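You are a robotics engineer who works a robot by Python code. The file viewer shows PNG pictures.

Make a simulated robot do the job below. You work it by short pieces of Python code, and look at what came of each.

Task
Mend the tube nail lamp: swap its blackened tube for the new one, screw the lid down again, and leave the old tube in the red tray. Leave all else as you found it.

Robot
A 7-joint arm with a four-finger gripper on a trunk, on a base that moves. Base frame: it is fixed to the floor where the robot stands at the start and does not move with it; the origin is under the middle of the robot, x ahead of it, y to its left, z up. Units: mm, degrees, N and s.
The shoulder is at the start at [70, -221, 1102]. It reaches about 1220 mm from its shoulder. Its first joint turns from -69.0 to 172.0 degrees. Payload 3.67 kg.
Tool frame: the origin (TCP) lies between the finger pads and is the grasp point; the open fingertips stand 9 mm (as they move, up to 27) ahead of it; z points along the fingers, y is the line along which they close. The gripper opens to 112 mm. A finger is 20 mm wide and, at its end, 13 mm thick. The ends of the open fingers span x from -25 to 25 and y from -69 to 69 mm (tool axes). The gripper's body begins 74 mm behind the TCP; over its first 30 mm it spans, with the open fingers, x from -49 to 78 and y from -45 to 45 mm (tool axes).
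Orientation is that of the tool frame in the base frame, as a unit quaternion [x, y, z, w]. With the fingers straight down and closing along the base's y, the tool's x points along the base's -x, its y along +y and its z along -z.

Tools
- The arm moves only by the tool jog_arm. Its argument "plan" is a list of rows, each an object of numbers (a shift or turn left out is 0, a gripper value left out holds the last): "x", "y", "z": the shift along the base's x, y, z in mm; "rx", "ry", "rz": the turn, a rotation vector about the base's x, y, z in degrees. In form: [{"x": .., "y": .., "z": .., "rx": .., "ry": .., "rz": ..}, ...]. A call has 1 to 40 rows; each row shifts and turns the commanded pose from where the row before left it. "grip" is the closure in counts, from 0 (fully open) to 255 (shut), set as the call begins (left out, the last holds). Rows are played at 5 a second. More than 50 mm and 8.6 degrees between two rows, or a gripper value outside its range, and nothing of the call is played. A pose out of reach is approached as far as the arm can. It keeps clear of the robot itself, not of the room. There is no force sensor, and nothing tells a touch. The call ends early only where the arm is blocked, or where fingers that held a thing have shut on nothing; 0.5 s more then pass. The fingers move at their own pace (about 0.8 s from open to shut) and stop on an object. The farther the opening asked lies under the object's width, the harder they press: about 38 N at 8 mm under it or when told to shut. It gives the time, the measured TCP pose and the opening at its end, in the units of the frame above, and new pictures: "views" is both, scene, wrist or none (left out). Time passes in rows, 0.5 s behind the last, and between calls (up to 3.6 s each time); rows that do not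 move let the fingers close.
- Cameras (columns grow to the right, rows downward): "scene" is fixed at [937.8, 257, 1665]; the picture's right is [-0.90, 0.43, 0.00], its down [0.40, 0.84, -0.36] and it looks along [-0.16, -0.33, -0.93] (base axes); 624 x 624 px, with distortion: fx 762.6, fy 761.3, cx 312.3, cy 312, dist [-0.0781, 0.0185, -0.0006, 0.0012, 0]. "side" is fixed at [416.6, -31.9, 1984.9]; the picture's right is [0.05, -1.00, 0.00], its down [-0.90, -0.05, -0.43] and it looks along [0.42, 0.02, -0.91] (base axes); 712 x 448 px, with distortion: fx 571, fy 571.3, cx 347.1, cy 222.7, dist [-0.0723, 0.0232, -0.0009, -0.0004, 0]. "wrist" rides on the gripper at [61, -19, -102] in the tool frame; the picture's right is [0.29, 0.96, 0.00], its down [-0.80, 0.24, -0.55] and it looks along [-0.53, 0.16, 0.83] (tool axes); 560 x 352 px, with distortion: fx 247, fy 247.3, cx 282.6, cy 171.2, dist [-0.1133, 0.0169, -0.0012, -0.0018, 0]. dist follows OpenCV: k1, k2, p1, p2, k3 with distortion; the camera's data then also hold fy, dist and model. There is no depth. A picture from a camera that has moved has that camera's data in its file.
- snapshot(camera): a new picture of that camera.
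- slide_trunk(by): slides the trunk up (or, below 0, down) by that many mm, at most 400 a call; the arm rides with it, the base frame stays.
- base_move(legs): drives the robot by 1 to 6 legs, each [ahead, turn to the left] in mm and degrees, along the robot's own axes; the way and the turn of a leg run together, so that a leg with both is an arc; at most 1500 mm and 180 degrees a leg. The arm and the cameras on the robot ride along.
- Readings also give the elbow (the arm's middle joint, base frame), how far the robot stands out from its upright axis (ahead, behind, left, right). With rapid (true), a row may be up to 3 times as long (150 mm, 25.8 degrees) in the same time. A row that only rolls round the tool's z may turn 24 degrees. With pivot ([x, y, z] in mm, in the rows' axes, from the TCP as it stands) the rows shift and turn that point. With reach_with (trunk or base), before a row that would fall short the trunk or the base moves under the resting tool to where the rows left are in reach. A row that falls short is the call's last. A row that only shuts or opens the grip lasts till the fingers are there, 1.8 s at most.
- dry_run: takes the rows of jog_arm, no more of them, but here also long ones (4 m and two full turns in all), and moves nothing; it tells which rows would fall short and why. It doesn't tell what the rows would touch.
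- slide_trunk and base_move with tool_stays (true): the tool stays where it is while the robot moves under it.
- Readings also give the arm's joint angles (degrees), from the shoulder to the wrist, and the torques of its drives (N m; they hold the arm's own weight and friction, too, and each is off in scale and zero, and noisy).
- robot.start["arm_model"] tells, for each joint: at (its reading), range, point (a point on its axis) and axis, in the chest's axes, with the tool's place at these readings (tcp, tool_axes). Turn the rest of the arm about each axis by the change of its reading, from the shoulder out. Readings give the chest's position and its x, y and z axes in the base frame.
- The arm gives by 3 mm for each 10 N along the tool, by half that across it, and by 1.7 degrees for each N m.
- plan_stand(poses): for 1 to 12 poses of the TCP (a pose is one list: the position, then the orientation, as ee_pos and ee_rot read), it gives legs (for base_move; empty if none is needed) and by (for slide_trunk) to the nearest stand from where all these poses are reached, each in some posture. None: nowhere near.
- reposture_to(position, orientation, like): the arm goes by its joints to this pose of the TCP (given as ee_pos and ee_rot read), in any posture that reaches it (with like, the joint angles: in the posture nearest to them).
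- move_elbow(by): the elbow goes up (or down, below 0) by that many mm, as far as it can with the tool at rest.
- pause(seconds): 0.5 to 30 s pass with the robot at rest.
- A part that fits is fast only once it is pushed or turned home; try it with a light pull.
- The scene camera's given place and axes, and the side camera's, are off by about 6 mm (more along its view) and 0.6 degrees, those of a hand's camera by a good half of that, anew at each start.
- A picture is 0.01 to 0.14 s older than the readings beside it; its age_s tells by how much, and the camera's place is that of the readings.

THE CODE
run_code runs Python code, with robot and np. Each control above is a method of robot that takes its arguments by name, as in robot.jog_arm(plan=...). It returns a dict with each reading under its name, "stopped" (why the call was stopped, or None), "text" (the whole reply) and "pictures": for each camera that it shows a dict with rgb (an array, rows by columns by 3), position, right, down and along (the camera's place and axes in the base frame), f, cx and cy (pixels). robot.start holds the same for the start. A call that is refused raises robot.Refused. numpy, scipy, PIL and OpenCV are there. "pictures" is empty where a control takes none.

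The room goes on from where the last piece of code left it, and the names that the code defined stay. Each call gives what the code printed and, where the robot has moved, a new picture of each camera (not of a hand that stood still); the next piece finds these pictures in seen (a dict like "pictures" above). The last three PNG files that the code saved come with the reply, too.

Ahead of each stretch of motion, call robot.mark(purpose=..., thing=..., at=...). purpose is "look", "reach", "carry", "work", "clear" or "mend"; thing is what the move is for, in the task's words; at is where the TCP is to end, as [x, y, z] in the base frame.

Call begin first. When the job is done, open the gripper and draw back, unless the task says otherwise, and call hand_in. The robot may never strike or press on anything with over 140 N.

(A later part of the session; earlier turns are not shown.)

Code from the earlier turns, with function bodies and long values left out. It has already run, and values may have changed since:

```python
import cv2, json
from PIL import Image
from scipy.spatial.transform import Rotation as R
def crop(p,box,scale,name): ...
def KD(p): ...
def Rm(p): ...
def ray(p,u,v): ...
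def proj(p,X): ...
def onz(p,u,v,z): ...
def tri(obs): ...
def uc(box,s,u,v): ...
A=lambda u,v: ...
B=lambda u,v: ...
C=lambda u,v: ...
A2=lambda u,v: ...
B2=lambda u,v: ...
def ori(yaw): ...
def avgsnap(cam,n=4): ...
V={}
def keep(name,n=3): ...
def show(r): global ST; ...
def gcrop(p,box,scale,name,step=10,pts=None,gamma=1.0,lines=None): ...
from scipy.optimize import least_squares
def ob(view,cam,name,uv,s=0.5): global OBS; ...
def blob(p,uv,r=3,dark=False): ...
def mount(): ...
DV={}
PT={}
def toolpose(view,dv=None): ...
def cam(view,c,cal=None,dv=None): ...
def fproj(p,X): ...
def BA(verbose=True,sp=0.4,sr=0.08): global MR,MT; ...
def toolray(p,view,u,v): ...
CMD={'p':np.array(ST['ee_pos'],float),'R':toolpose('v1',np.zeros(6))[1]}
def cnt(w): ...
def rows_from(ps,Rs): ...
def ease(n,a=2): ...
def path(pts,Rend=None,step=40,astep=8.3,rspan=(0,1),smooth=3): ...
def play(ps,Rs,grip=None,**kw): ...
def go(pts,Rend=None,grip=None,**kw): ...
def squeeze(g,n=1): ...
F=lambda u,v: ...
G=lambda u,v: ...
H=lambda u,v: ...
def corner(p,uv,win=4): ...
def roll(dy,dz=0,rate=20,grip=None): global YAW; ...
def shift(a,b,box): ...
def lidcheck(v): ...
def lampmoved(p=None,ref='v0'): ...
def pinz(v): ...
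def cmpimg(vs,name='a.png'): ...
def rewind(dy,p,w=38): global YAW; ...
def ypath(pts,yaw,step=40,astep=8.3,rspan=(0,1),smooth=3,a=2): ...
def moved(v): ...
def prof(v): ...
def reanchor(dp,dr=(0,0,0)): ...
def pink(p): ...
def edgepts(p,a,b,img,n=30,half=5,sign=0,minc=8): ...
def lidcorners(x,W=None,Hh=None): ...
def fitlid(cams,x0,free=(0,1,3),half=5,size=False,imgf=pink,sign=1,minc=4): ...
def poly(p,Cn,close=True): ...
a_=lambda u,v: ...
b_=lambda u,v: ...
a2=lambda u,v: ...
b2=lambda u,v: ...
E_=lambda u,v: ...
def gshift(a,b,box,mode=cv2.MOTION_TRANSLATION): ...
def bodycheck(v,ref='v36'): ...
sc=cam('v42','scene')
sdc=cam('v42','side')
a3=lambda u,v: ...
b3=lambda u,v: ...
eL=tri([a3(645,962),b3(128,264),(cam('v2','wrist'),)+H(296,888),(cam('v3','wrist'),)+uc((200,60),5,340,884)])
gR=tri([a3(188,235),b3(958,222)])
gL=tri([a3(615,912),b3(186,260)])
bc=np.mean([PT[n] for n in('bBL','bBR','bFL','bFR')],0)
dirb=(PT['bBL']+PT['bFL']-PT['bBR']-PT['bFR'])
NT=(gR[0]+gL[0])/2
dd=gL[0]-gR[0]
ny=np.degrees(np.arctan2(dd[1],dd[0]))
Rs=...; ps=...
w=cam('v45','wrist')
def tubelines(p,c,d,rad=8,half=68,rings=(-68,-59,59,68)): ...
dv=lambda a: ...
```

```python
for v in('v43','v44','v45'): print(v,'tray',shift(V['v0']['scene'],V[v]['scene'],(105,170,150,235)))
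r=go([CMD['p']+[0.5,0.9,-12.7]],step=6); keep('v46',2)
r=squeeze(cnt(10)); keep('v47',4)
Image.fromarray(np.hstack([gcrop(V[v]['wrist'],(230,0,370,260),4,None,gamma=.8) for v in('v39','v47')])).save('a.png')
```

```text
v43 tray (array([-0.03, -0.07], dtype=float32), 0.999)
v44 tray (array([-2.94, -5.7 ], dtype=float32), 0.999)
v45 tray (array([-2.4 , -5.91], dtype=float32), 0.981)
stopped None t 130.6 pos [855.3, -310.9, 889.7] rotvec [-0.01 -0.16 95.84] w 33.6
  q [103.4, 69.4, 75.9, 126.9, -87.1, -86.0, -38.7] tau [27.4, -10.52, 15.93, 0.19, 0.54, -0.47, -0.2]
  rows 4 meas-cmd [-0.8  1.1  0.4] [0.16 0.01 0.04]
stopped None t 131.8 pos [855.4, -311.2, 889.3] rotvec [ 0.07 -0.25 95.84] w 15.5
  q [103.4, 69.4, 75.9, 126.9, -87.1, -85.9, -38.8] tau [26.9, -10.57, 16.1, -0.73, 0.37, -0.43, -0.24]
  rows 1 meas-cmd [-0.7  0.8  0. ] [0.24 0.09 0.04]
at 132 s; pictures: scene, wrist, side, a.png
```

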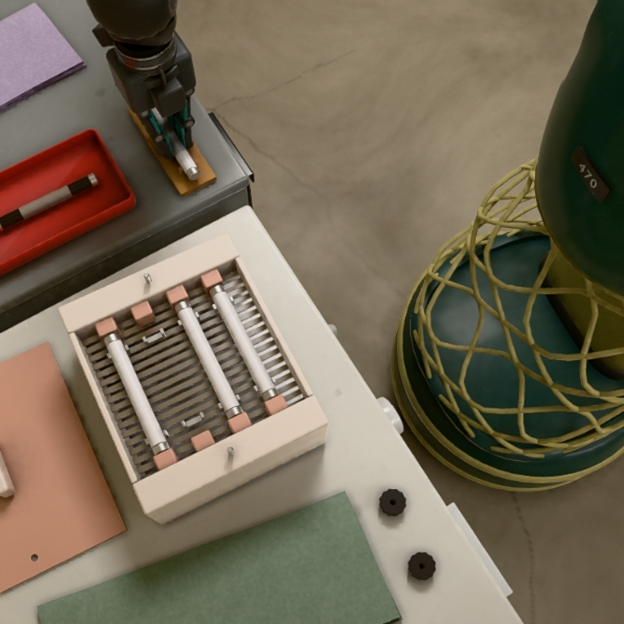

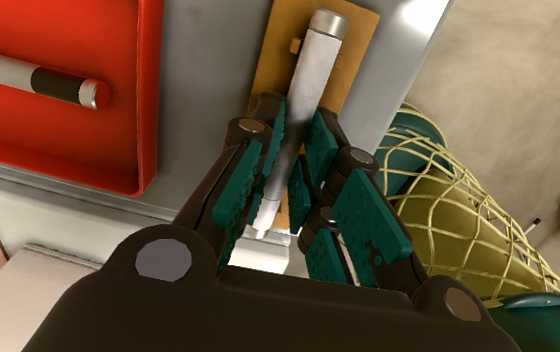

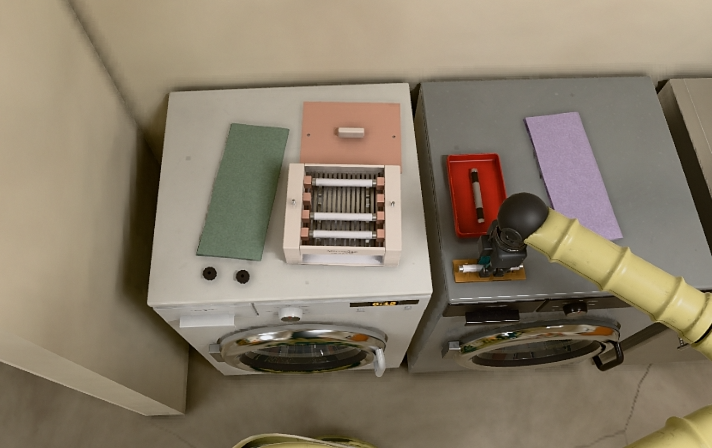

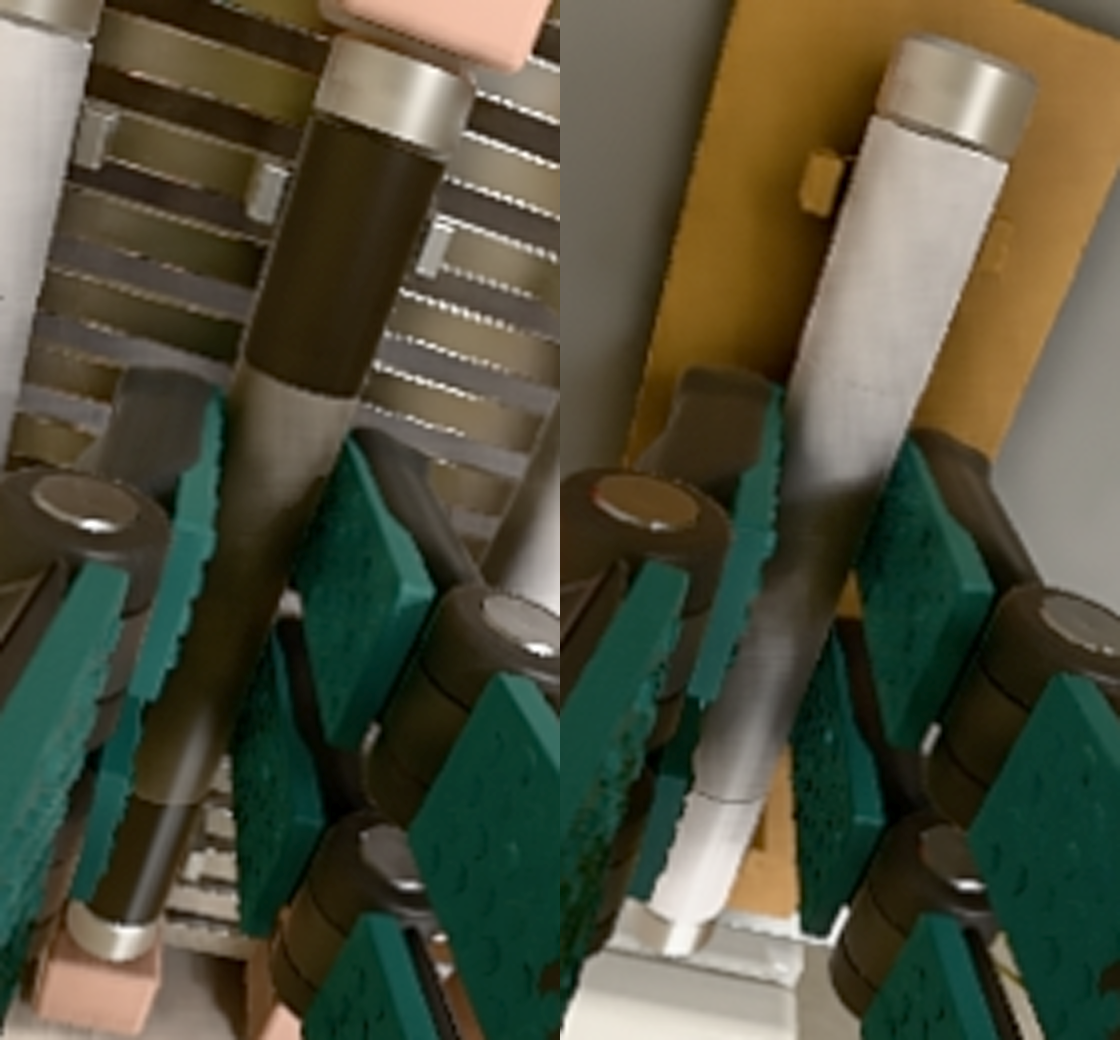

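```python
robot.mark(purpose='carry',thing="new tube",at=[965.4,2.4,950.5])
r=go([CMD['p']+[0,0,20]],step=9); keep('v48',2)
s=shift(V['v42']['scene'],V['v48']['scene'],(196,168,226,200)); print('board',s)
if s is not None and np.abs(s[0]).max()<2 and r['gripper_width']>14:
    p=CMD['p']
    ps,Rs=ypath([[p[0],p[1],985],[870,-275,1045],[960,-15,1040],[965.5,2.3,1012],[965.5,2.3,976]],91.8,step=38,rspan=(.1,.8),a=3)
    r=play(ps,Rs); YAW=91.8; keep('v49',4); bodycheck('v49')
    Image.fromarray(np.hstack([gcrop(V[v]['wrist'],(220,0,400,280),4,None,gamma=.8) for v in('v41','v49')])).save('a.png')
    a=V['v41']['wrist']['rgb'];b=V['v49']['wrist']['rgb']
    gcrop(np.dstack([a[...,0],b[...,0],b[...,0]]),(0,0,560,352),2.5,'b.png')
```

```text
stopped None t 132.9 pos [855.0, -313.2, 908.4] rotvec [ 0.07 -0.25 95.84] w 15.5
  q [105.1, 69.5, 76.4, 126.8, -85.3, -87.2, -39.0] tau [28.45, -11.25, 16.07, -0.3, 0.53, -0.55, -0.28]
  rows 4 meas-cmd [-1.1 -1.2 -0.9] [0.24 0.09 0.04]
board (array([-0.  , -0.06], dtype=float32), 0.976)
stopped None t 136.5 pos [965.8, 4.7, 978.3] rotvec [-0.09 -0.24 91.94] w 15.5
  q [105.6, 30.2, 81.8, 105.9, -77.1, -86.1, -17.5] tau [45.9, -5.01, 17.82, -3.5, 0.33, -0.54, -0.37]
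  rows 16 meas-cmd [0.3 2.4 2.3] [ 0.24 -0.08  0.14]
body [(array([-0.04,  0.18], dtype=float32), 0.97), (array([0.08, 0.09], dtype=float32), 0.99), (array([-0.06, -0.  ], dtype=float32), 0.77), (array([-0.19,  0.3 ], dtype=float32), 0.99)]
at 136 s; pictures: scene, wrist, side, a.png, b.png
```

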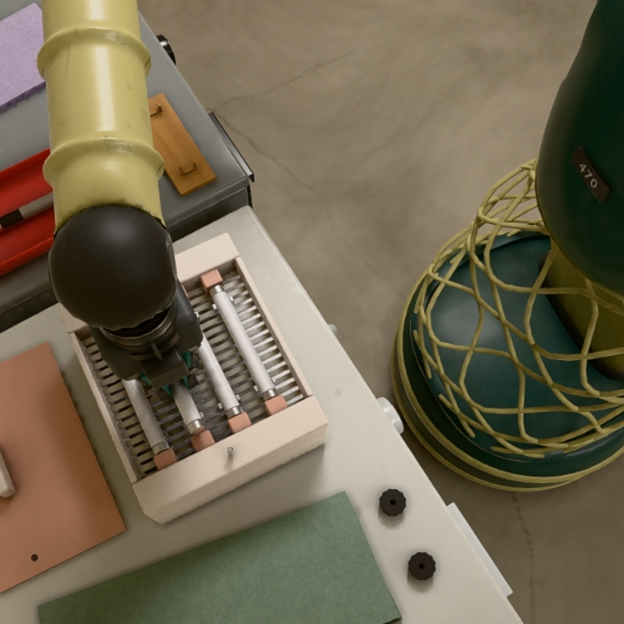

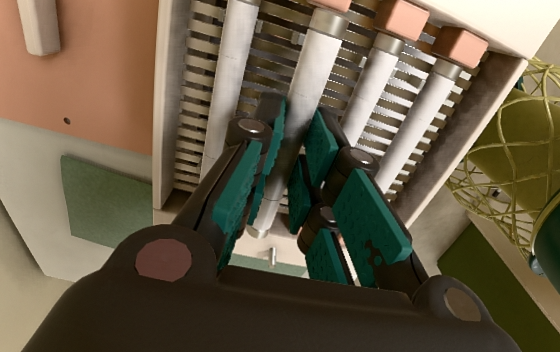

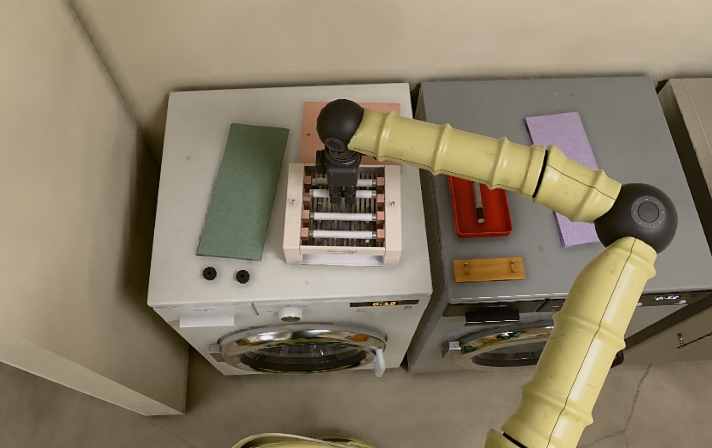

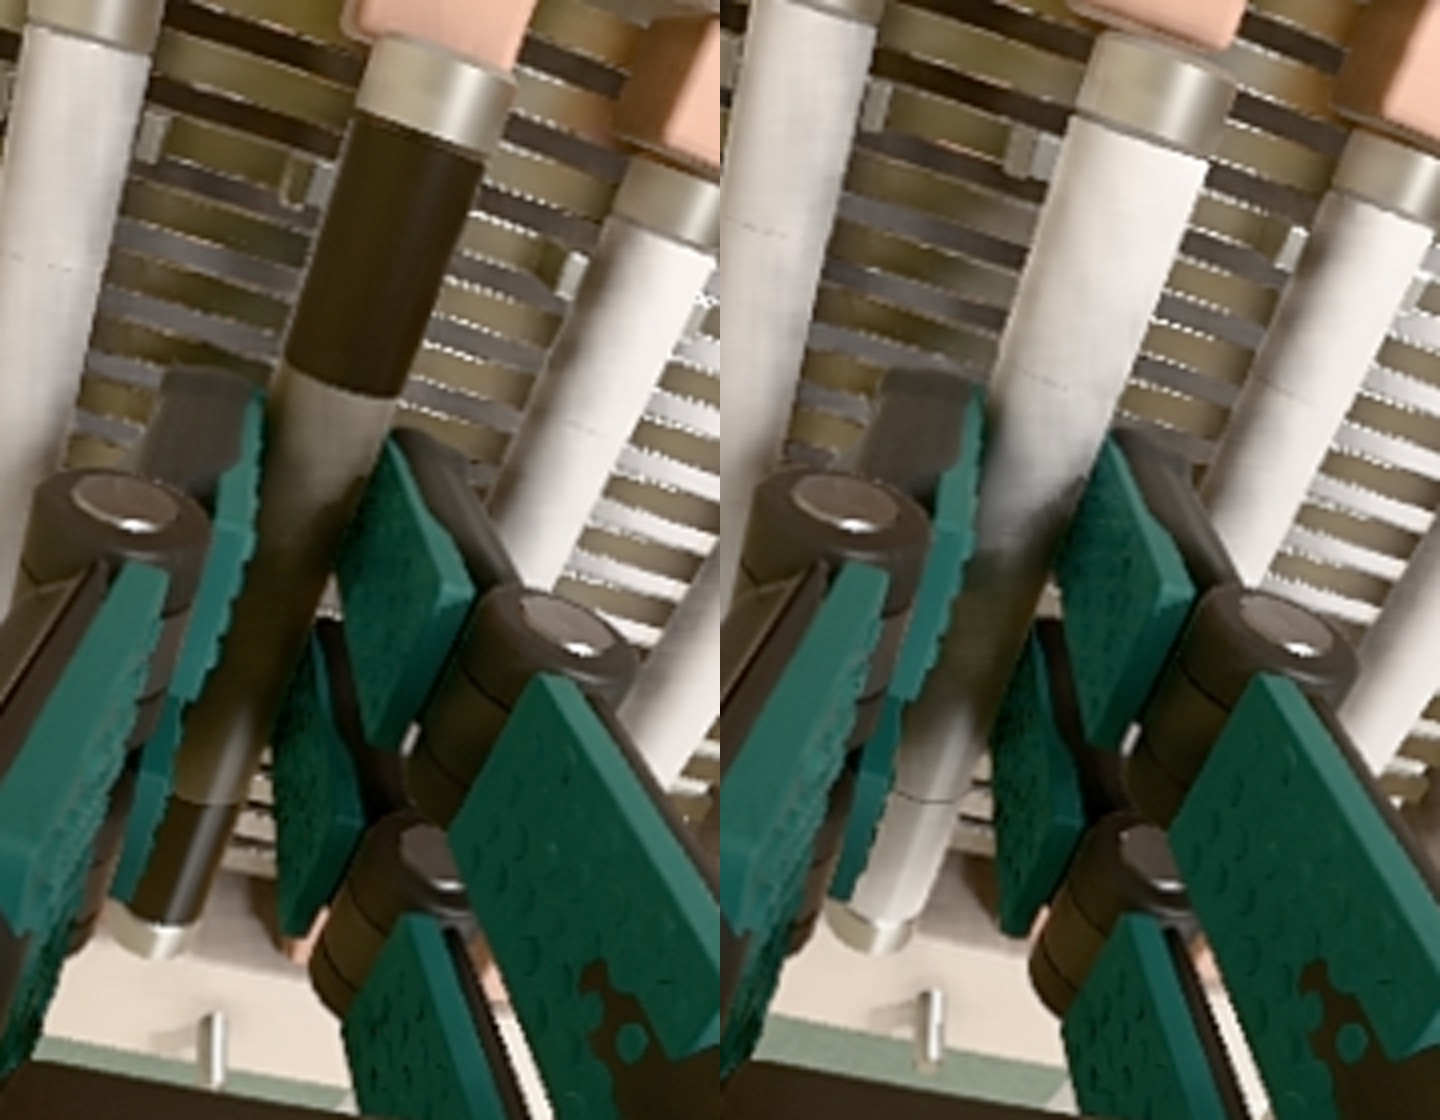

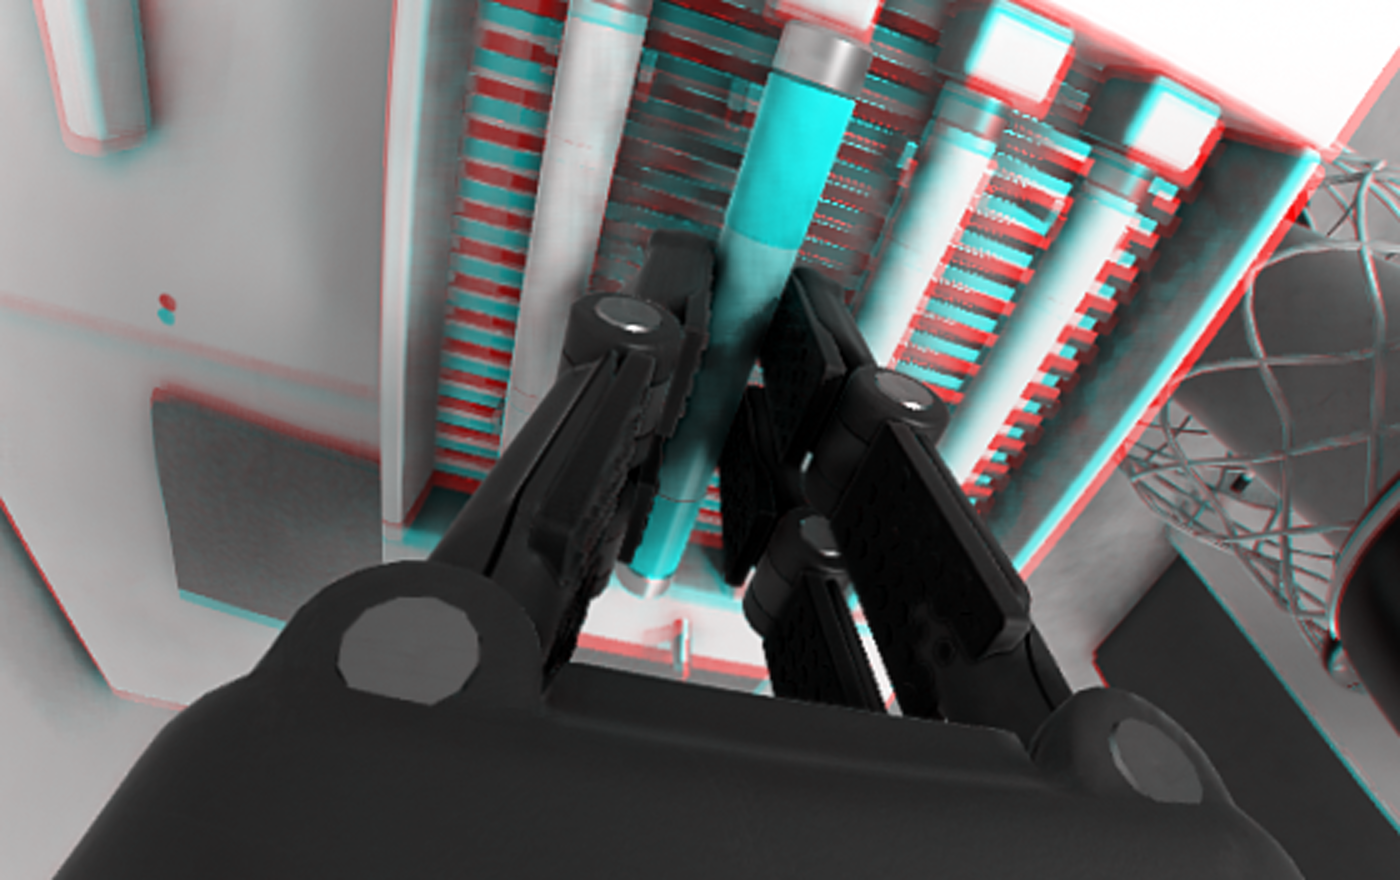

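```python
def ortho(p,c,half,res=.4):
    hx,hy=(half,half) if np.isscalar(half) else half
    gx=np.arange(-hx,hx+1e-6,res); gy=np.arange(-hy,hy+1e-6,res); xx,yy=np.meshgrid(gx,gy)
    X=np.c_[xx.ravel()+c[0],yy.ravel()+c[1],np.full(xx.size,c[2])]
    uv=proj(p,X).astype(np.float32).reshape(*xx.shape,2)
    return cv2.remap(p['rgb'],uv[...,0],uv[...,1],cv2.INTER_CUBIC,borderMode=cv2.BORDER_REPLICATE)
def oshift(pr,pn,c,half,res=.4):
    a=ortho(pr,c,half,res); tot=np.zeros(2)
    f=lambda im:np.ascontiguousarray(np.sqrt(im[...,0].astype(np.float32)))
    for it in range(2):
        b=ortho(pn,np.array(c)+np.r_[tot,0],half,res); M=np.eye(2,3,dtype=np.float32)
        try: cc,M=cv2.findTransformECC(f(a),f(b),M,cv2.MOTION_TRANSLATION,(3,200,1e-6),None,9 if it==0 else 3)
        except Exception: return None,0
        tot+=M[:,2]*res
    return tot,cc
def register(ref,v,feats,verbose=False,sr=.15):
    pr=cam(ref,'wrist'); DV.setdefault(v,np.zeros(6))
    for it in range(2):
        pn=cam(v,'wrist'); O=[]
        for c,h in feats:
            s,cc=oshift(pr,pn,c,h)
            if s is not None and cc>.85 and np.abs(s).max()<6: O.append((np.array(c),fproj(pn,np.array(c)+np.r_[s,0])))
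        def f(d):
            p=cam(v,'wrist',None,d); return np.concatenate([(fproj(p,c)-uv)/.3 for c,uv in O]+[d[:3]/1.5,d[3:]/sr])
        s=least_squares(f,DV[v],loss='soft_l1'); DV[v]=s.x
    t,Rt=toolpose(v); t0,R0=toolpose(ref)
    print(v,'n',len(O),'rms',np.sqrt((s.fun[:-6]**2).mean()).round(2),'pos',t,'rel',t-t0,'rot',(Rt*R0.inv()).as_rotvec(degrees=True),'dv',s.x)
    if verbose: print(s.fun[:-6].reshape(-1,2).T*.3)
    return t-t0,(Rt*R0.inv()).as_rotvec(degrees=True)
w=cam('v39','wrist')
FE=[(onz(w,442,50,942),7),(onz(w,508,80,942),7),(onz(w,524,54,942),6),(onz(w,458,18,942),5),(onz(w,49,135,853.2),9),(onz(w,45,171,857),12),(onz(w,137,238,945.5),9),(onz(w,22,62,879),14),(onz(w,58,250,857),14)]
gcrop(w,(0,0,560,352),2.5,'a.png',pts=proj(w,[c for c,h in FE]))
for v in('v37','v38','v40','v41','v49'): register('v39',v,FE,True)
```

```text
v37 n 7 rms 1.2 pos [965.96   4.14 977.57] rel [ 0.46  1.94 27.27] rot [ 0.14 -0.09 -0.2 ] dv [ 0.56 -0.16 -2.23  0.2  -0.02  0.02]
[[-0.93  0.11  0.18 -0.17  0.05  0.23 -0.16]
 [ 0.53 -0.38 -0.13  0.01 -0.41  0.39  0.12]]
v38 n 9 rms 0.53 pos [965.27   2.65 950.21] rel [-0.23  0.45 -0.09] rot [-0.06 -0.02 -0.15] dv [ 0.17  0.15 -0.19 -0.03 -0.01 -0.02]
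[[ 0.07 -0.02 -0.09  0.09  0.05  0.04 -0.04 -0.08 -0.05]
 [-0.26  0.01  0.19 -0.01  0.01 -0.19 -0.08  0.51 -0.02]]
v40 n 8 rms 0.49 pos [965.27   2.48 957.58] rel [-0.23  0.28  7.28] rot [ 0.04 -0.05 -0.06] dv [ 0.37  0.68 -0.42  0.16  0.    0.11]
[[-0.11 -0.34  0.19  0.14  0.09  0.12  0.   -0.29]
 [-0.02  0.09 -0.13 -0.01  0.13 -0.07  0.05  0.04]]
v41 n 8 rms 1.08 pos [965.92   0.83 973.24] rel [ 0.42 -1.37 22.94] rot [ 0.15  0.01 -0.11] dv [ 0.22  0.33 -1.66  0.2   0.06  0.  ]
[[-0.28 -0.61  0.22  0.42 -0.1  -0.06  0.55 -0.15]
 [ 0.17  0.45 -0.32 -0.41  0.01 -0.29  0.24  0.13]]
v49 n 7 rms 1.22 pos [964.61   3.92 976.21] rel [-0.89  1.72 25.91] rot [ 0.09 -0.19  0.28] dv [-1.19 -0.78 -2.09  0.16  0.02 -0.09]
[[-0.97  0.15  0.17 -0.14 -0.06  0.51 -0.16]
 [ 0.45 -0.36 -0.09  0.05 -0.41  0.26  0.08]]
at 136 s; pictures: a.png
```

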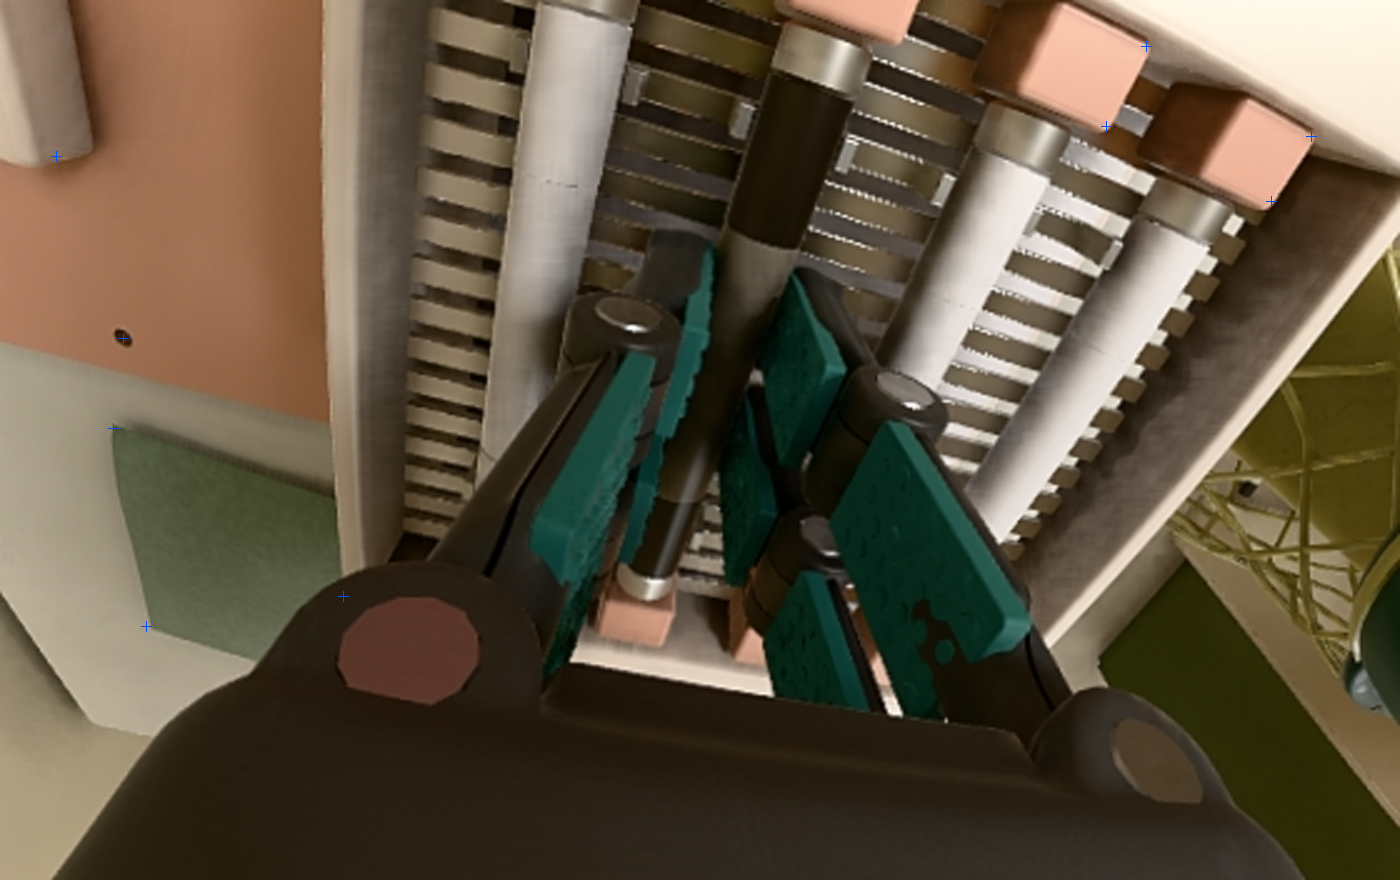

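```python
def mkfe(zb): return [(onz(w,442,50,zb),7),(onz(w,508,80,zb),7),(onz(w,524,54,zb),6),(onz(w,458,18,zb),5),(onz(w,49,135,853.2),9),(onz(w,45,171,857),12),(onz(w,22,62,878),14),(onz(w,58,250,857),14)]
for zb in (942,940,938):
    FE=mkfe(zb); print(zb)
    for v in('v37','v41','v49'): register('v39',v,FE)
```

```text
942
v37 n 6 rms 0.99 pos [966.16   4.34 977.69] rel [ 0.66  2.14 27.39] rot [ 0.1  -0.05 -0.2 ] dv [ 0.76  0.04 -2.11  0.17  0.02  0.02]
v41 n 8 rms 0.98 pos [965.92   0.83 973.21] rel [ 0.42 -1.37 22.91] rot [ 0.14  0.01 -0.11] dv [ 0.22  0.33 -1.69  0.19  0.06 -0.  ]
v49 n 6 rms 1.13 pos [964.9    4.07 976.27] rel [-0.6   1.87 25.97] rot [ 0.09 -0.14  0.28] dv [-0.9  -0.63 -2.03  0.16  0.07 -0.09]
940
v37 n 6 rms 1.11 pos [966.05   4.38 977.98] rel [ 0.55  2.18 27.68] rot [ 0.05 -0.04 -0.21] dv [ 0.65  0.08 -1.82  0.12  0.03  0.01]
v41 n 8 rms 1.01 pos [965.83   0.76 973.44] rel [ 0.33 -1.44 23.14] rot [ 0.14  0.04 -0.13] dv [ 0.13  0.26 -1.46  0.19  0.09 -0.02]
v49 n 8 rms 1.15 pos [964.67   3.95 976.47] rel [-0.83  1.75 26.17] rot [ 0.09 -0.15  0.28] dv [-1.13 -0.75 -1.83  0.15  0.06 -0.09]
938
v37 n 6 rms 1.11 pos [966.27   4.32 978.3 ] rel [ 0.77  2.12 28.  ] rot [ 0.04  0.02 -0.22] dv [ 0.87  0.02 -1.5   0.11  0.09  0.  ]
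v41 n 7 rms 1.02 pos [965.88   0.81 973.87] rel [ 0.38 -1.39 23.57] rot [ 0.04  0.02 -0.1 ] dv [ 0.18  0.31 -1.03  0.09  0.07  0.01]
v49 n 8 rms 1.1 pos [964.7    3.98 976.81] rel [-0.8   1.78 26.51] rot [ 0.05 -0.09  0.27] dv [-1.1  -0.72 -1.49  0.12  0.12 -0.1 ]
at 136 s; pictures: none, as the robot has not moved
```

```python
FE=mkfe(940.5)
r=go([CMD['p']+[0.6,-1.4,-4.5]],R.from_rotvec([-.05,.1,-.2],degrees=True)*CMD['R'],step=2.5); keep('v50',4); register('v39','v50',FE)
Image.fromarray(np.hstack([gcrop(V[v]['wrist'],(290,0,380,60),7,None,gamma=.8) for v in('v39','v50')])).save('a.png')
```

```text
stopped None t 137.3 pos [965.4, 0.4, 973.0] rotvec [ 0.08 -0.08 91.46] w 15.5
  q [105.4, 30.5, 81.4, 106.1, -77.4, -85.7, -17.1] tau [44.4, -5.49, 17.27, -3.17, 0.3, -0.57, -0.22]
  rows 2 meas-cmd [-0.7 -0.5  1.5] [ 0.13 -0.02 -0.14]
v50 n 7 rms 1.12 pos [964.11   0.79 971.49] rel [-1.39 -1.41 21.19] rot [ 0.06 -0.27 -0.22] dv [-1.29  0.39 -1.51  0.25  0.03 -0.02]
at 137 s; pictures: scene, wrist, side, a.png
```

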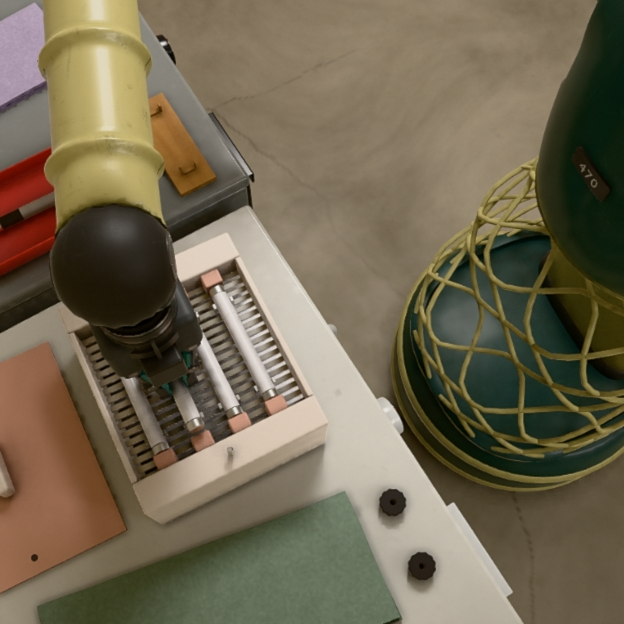

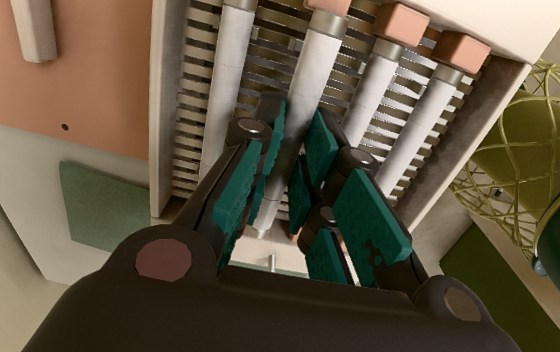

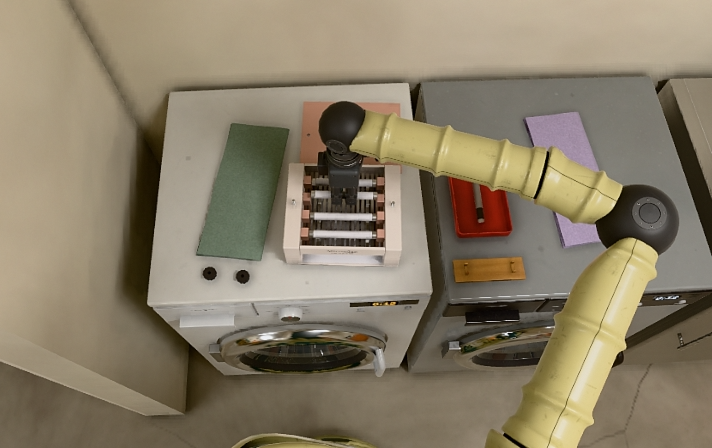

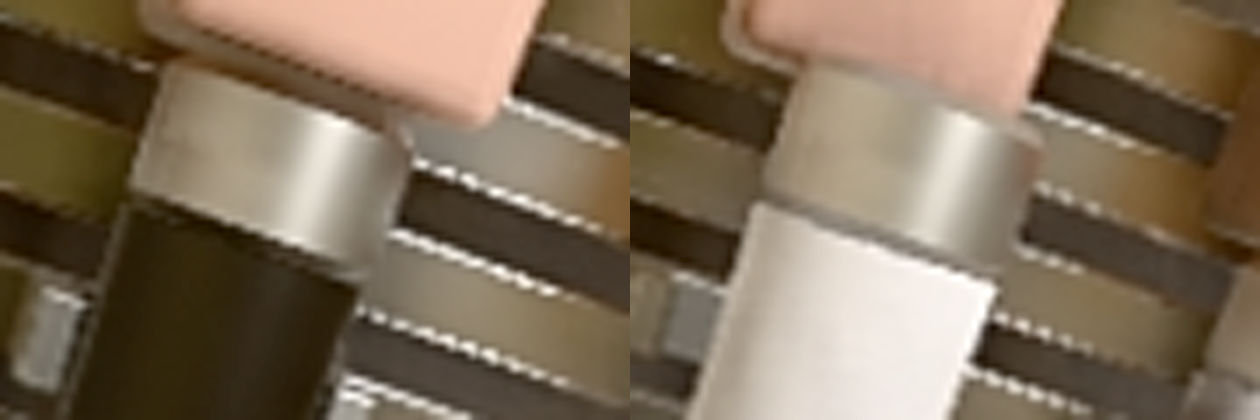

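```python
p=CMD['p'].copy(); Rn=R.from_rotvec([0,.1,.1],degrees=True)*CMD['R']
r=play([p+[.6,.7,-.3],p+[1.0,1.1,-.8],p+[1.0,1.1,-1.8],p+[1.0,1.1,-2.8],p+[1.0,1.1,-3.8]],[Rn]*5); keep('v51',4); register('v39','v51',FE); bodycheck('v51')
Image.fromarray(np.vstack([np.hstack([gcrop(V[v]['wrist'],b,7,None,gamma=.8) for v in('v39','v51')]) for b in [(290,0,380,60),(215,205,305,275)]])).save('a.png')
```

```text
stopped None t 138.5 pos [967.6, 2.1, 968.0] rotvec [ 0.08 -0.08 91.46] w 15.5
  q [105.3, 30.2, 81.1, 105.8, -77.5, -85.4, -17.2] tau [44.72, -4.4, 18.24, -3.0, 0.36, -0.43, -0.21]
  rows 5 meas-cmd [0.5 0.1 0.3] [ 0.13 -0.12 -0.24]
v51 n 7 rms 0.88 pos [966.98   2.41 968.05] rel [ 1.48  0.21 17.75] rot [-0.09 -0.18 -0.21] dv [-0.62  0.31  0.05  0.06  0.06  0.03]
body [(array([-0. ,  0.2], dtype=float32), 0.97), (array([0.07, 0.06], dtype=float32), 0.99), (array([-0.06, -0.05], dtype=float32), 0.79), (array([-0.2 ,  0.26], dtype=float32), 0.99)]
at 139 s; pictures: scene, wrist, side, a.png
```

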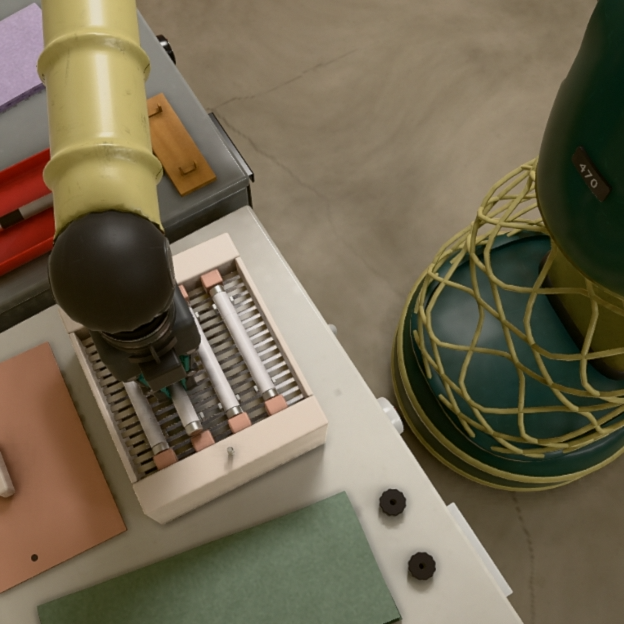

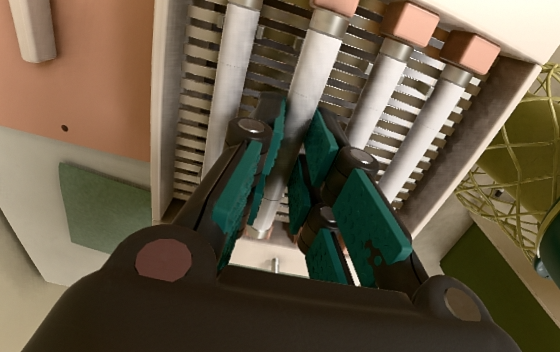

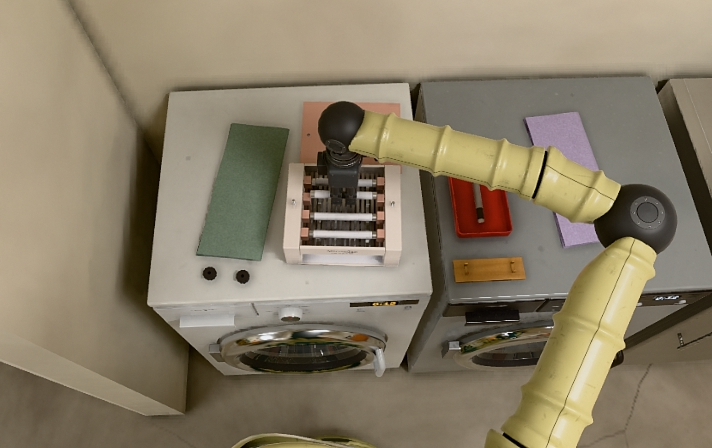

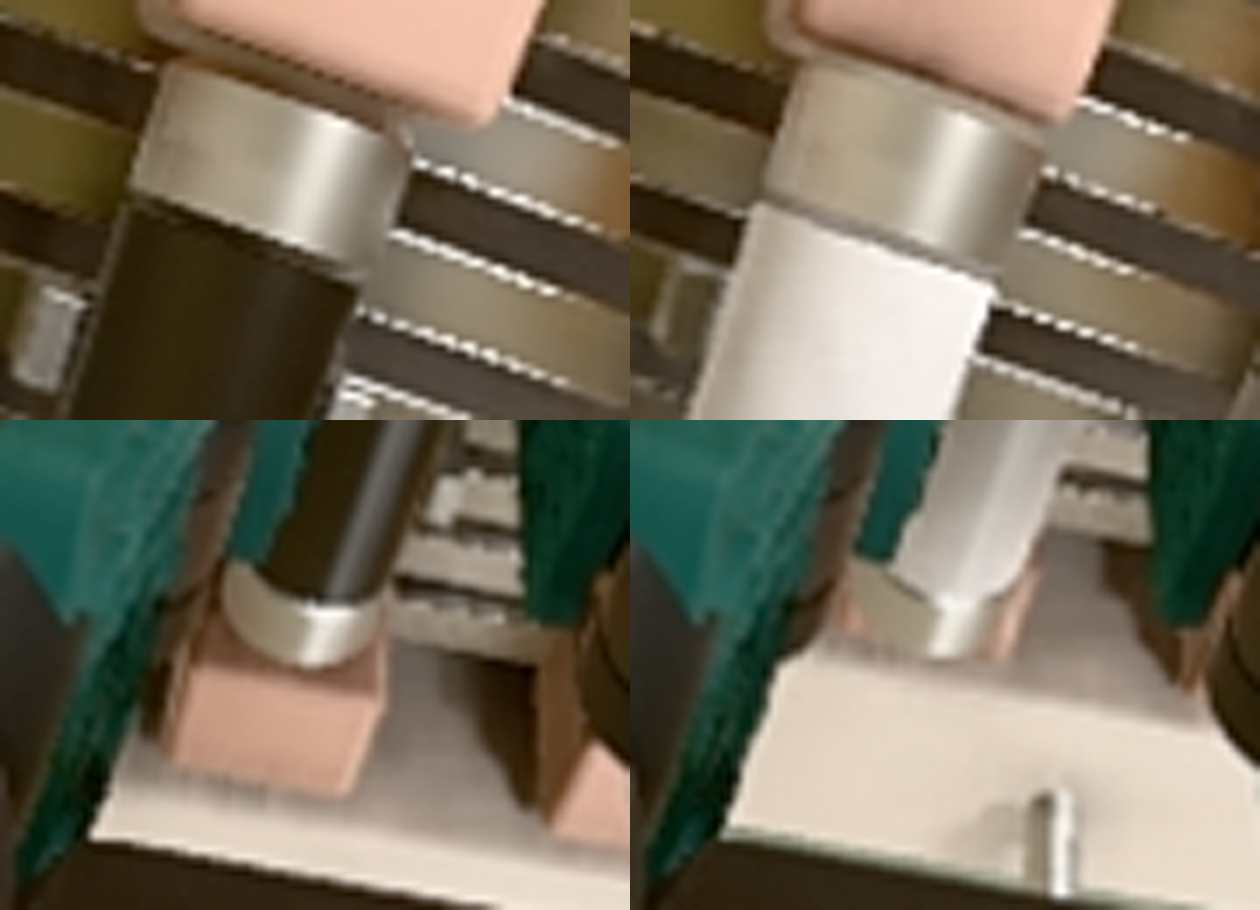

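```python
r=go([CMD['p']+[-.8,0,-9]],R.from_rotvec([0,0,.15],degrees=True)*CMD['R'],step=2.4); keep('v52',4); register('v39','v52',FE); bodycheck('v52')
Image.fromarray(np.vstack([np.hstack([gcrop(V[v]['wrist'],b,7,None,gamma=.8) for v in('v40','v52')]) for b in [(280,0,370,75),(215,205,305,275)]])).save('a.png')
```

```text
stopped None t 140.1 pos [966.3, 2.4, 958.4] rotvec [ 0.08 -0.08 91.46] w 15.5
  q [105.0, 30.2, 80.4, 106.1, -78.0, -84.6, -17.1] tau [45.34, -4.7, 17.42, -3.54, 0.18, -0.61, -0.22]
  rows 6 meas-cmd [-0.   0.4 -0.3] [ 0.13 -0.12 -0.39]
v52 n 8 rms 0.53 pos [966.5    1.97 957.96] rel [ 1.   -0.23  7.66] rot [ 0.04 -0.11 -0.22] dv [ 0.2  -0.43 -0.44  0.06  0.05 -0.02]
body [(array([-0.02,  0.2 ], dtype=float32), 0.97), (array([0.07, 0.06], dtype=float32), 0.99), (array([-0.04, -0.08], dtype=float32), 0.83), (array([-0.22,  0.26], dtype=float32), 0.99)]
at 140 s; pictures: scene, wrist, side, a.png
```

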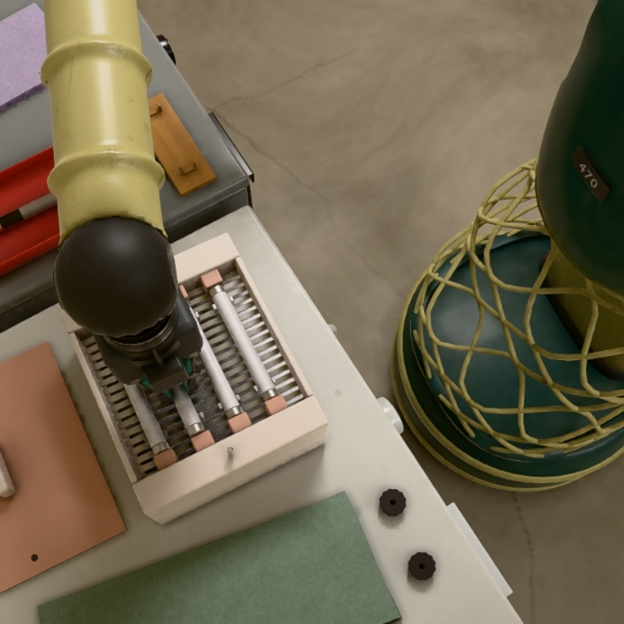

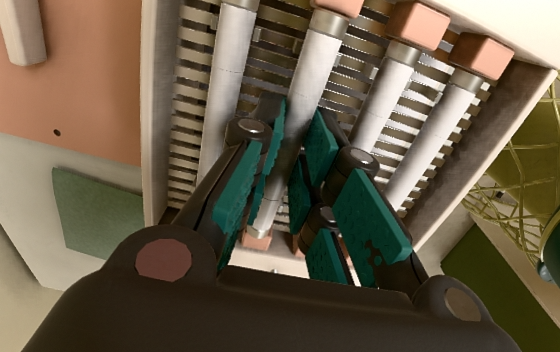

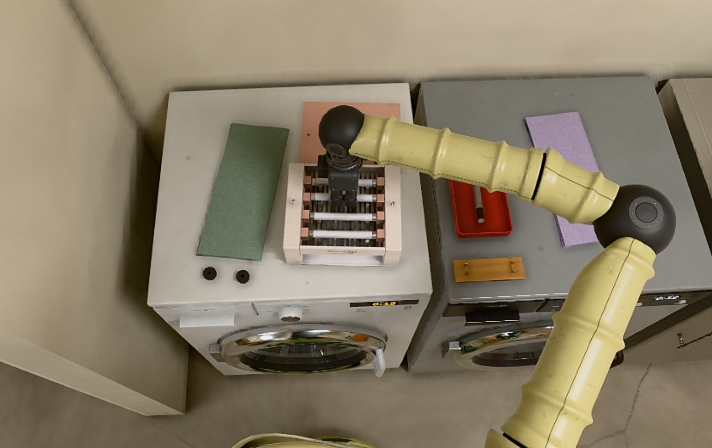

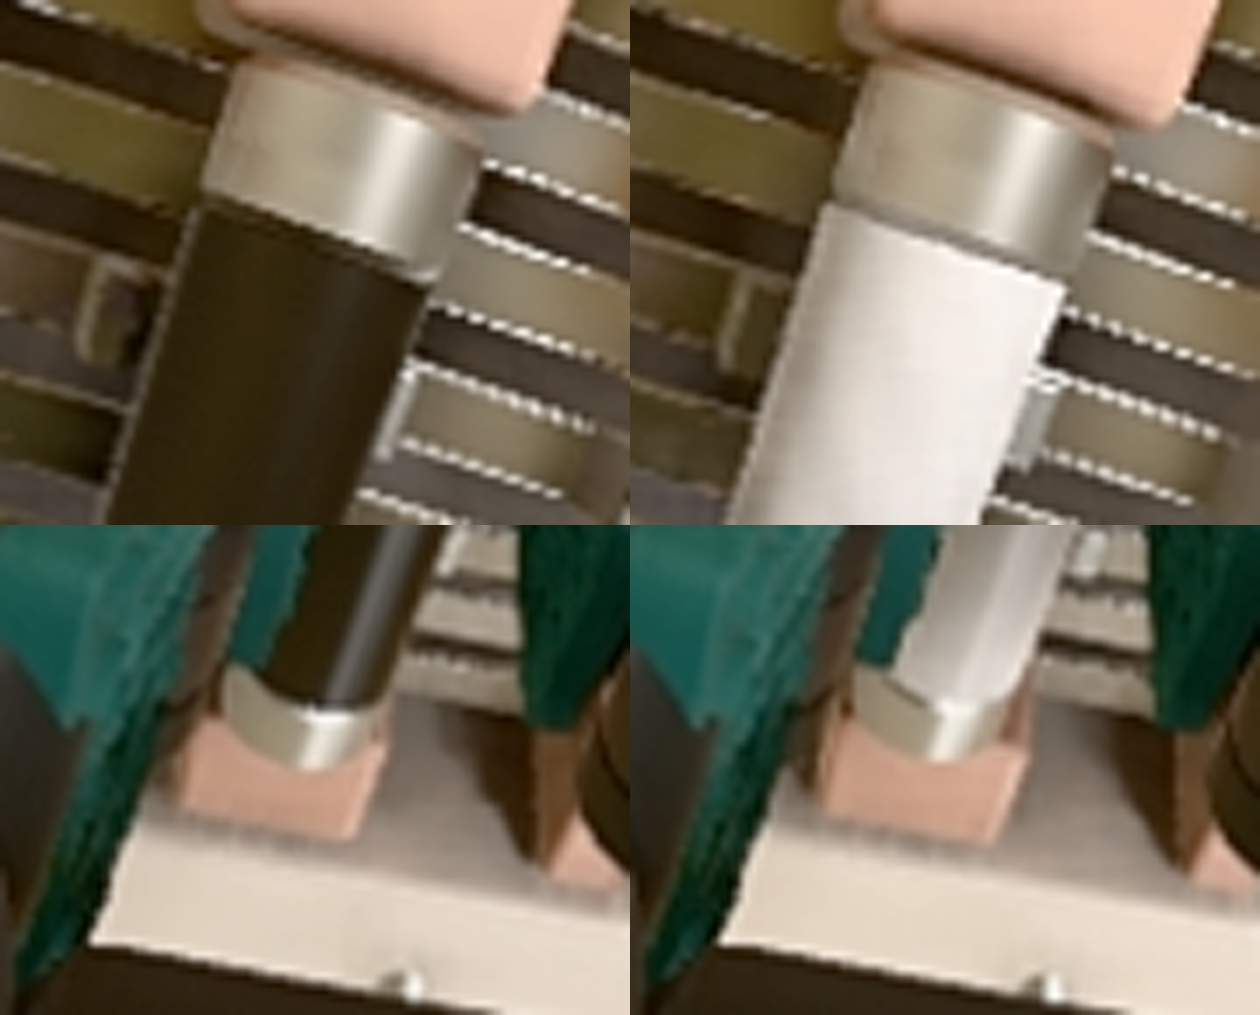

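```python
robot.mark(purpose='work',thing="new tube",at=[965.5,2.2,951])
ZSEAT=CMD['p'][2]-6.9
p=CMD['p'].copy()
r=play([p+[-.4,.05,-1],p+[-.6,.1,-2.8],p+[-.6,.1,-4.6],p+[-.6,.1,-6.4],p+[-.6,.1,-8],p+[-.6,.1,-9.4],p+[-.6,.1,-10.6]],[CMD['R']]*7); keep('v53',4); register('v39','v53',FE); bodycheck('v53')
def ends(vs,name='a.png',s=7): Image.fromarray(np.vstack([np.hstack([gcrop(V[v]['wrist'],b,s,None,gamma=.8) for v in vs]) for b in [(280,0,370,75),(215,205,305,275)]])).save(name)
ends(['v39','v53'])
```

```text
stopped None t 141.6 pos [964.6, 2.6, 951.2] rotvec [ 0.08 -0.08 91.46] w 15.5
  q [104.1, 30.3, 80.7, 106.4, -78.9, -84.5, -16.8] tau [41.14, -6.62, 14.86, -1.14, 0.93, -0.37, -0.23]
  rows 7 meas-cmd [-1.1  0.5  3.1] [ 0.13 -0.12 -0.39]
v53 n 8 rms 0.54 pos [965.37   2.32 951.2 ] rel [-0.13  0.12  0.9 ] rot [-0.1  -0.27 -0.17] dv [ 0.77 -0.28 -0.    0.05  0.01  0.03]
body [(array([-0.01,  0.2 ], dtype=float32), 0.97), (array([0.08, 0.06], dtype=float32), 0.99), (array([-0.02, -0.1 ], dtype=float32), 0.83), (array([-0.2 ,  0.23], dtype=float32), 0.99)]
at 142 s; pictures: scene, wrist, side, a.png
```

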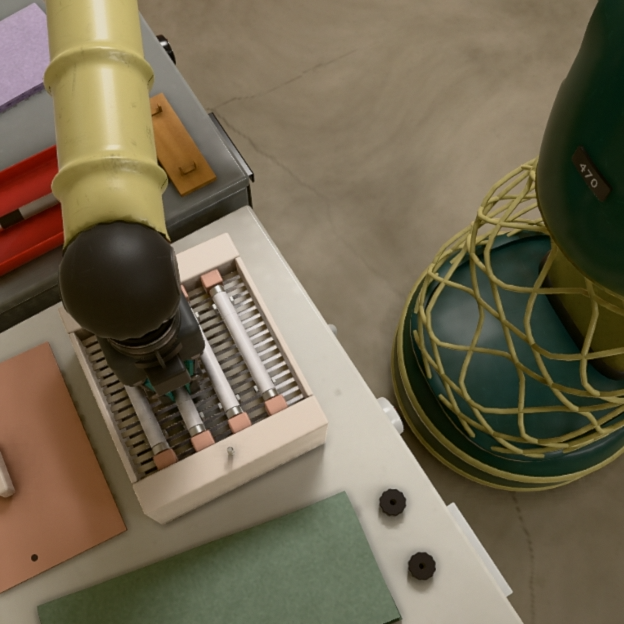

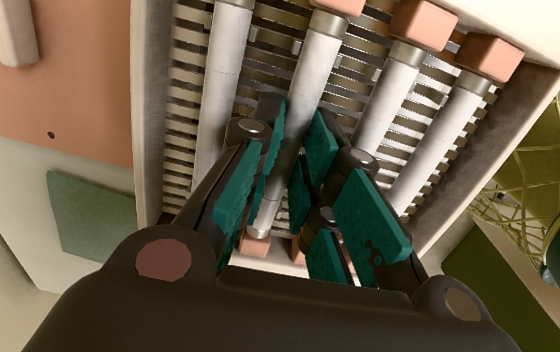

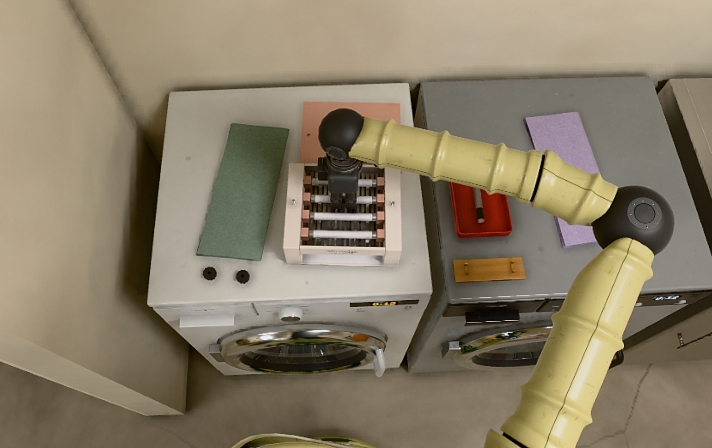

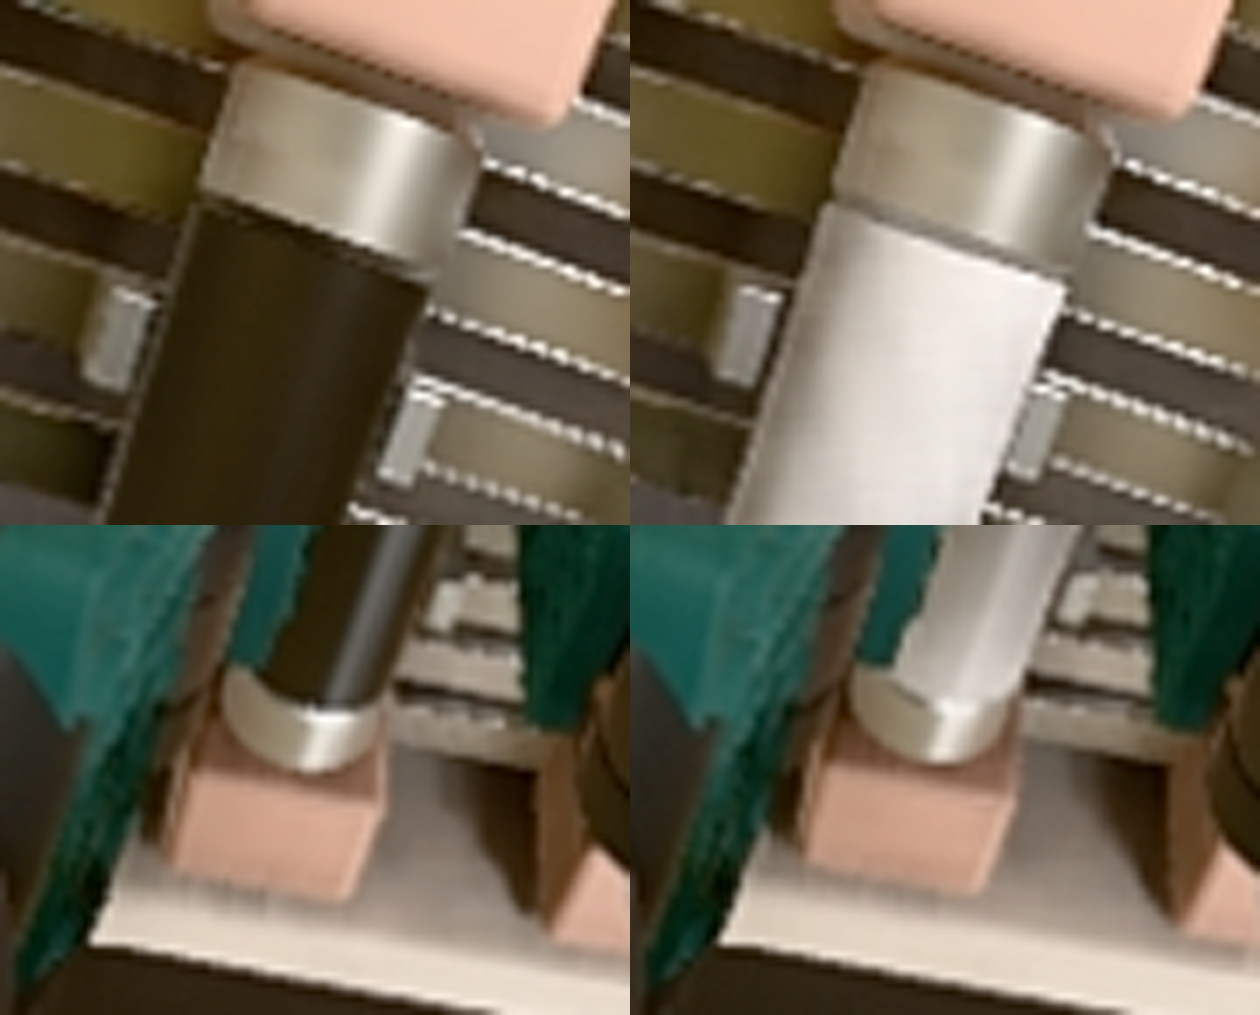

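```python
p=CMD['p'].copy()
r=play([[p[0],p[1],z] for z in (949.6,951.0,951.9,952.3,952.5)] and [np.array([p[0],p[1],z]) for z in (949.6,951.0,951.9,952.3,952.5)],[CMD['R']]*5); keep('v54',4); register('v39','v54',FE); bodycheck('v54')
T0=np.array([44.9,-4.8,17.7,-3.3]); J=np.array([.38,.18,.28,-.22])
print('pull N',(np.array(r['joint torques'][:4])-T0)@J/(J@J))
print(robot.snapshot(camera='wrist')['text'])
ends(['v53','v54'])
```

```text
stopped None t 142.8 pos [964.6, 2.6, 951.2] rotvec [ 0.08 -0.08 91.46] w 15.5
  q [104.3, 30.3, 80.5, 106.4, -78.7, -84.4, -16.8] tau [46.23, -6.05, 18.41, -0.89, 0.75, -0.65, -0.24]
  rows 5 meas-cmd [-1.1  0.5 -1.3] [ 0.13 -0.12 -0.39]
v54 n 8 rms 0.44 pos [965.38   2.31 951.18] rel [-0.12  0.11  0.88] rot [-0.08 -0.23 -0.17] dv [ 0.78 -0.29 -0.02  0.08  0.02  0.04]
body [(array([-0.  ,  0.21], dtype=float32), 0.98), (array([0.06, 0.09], dtype=float32), 0.99), (array([-0.02, -0.1 ], dtype=float32), 0.83), (array([-0.2 ,  0.27], dtype=float32), 0.99)]
pull N -0.167984189723321
taken
at 143 s; pictures: scene, wrist, side, a.png
```

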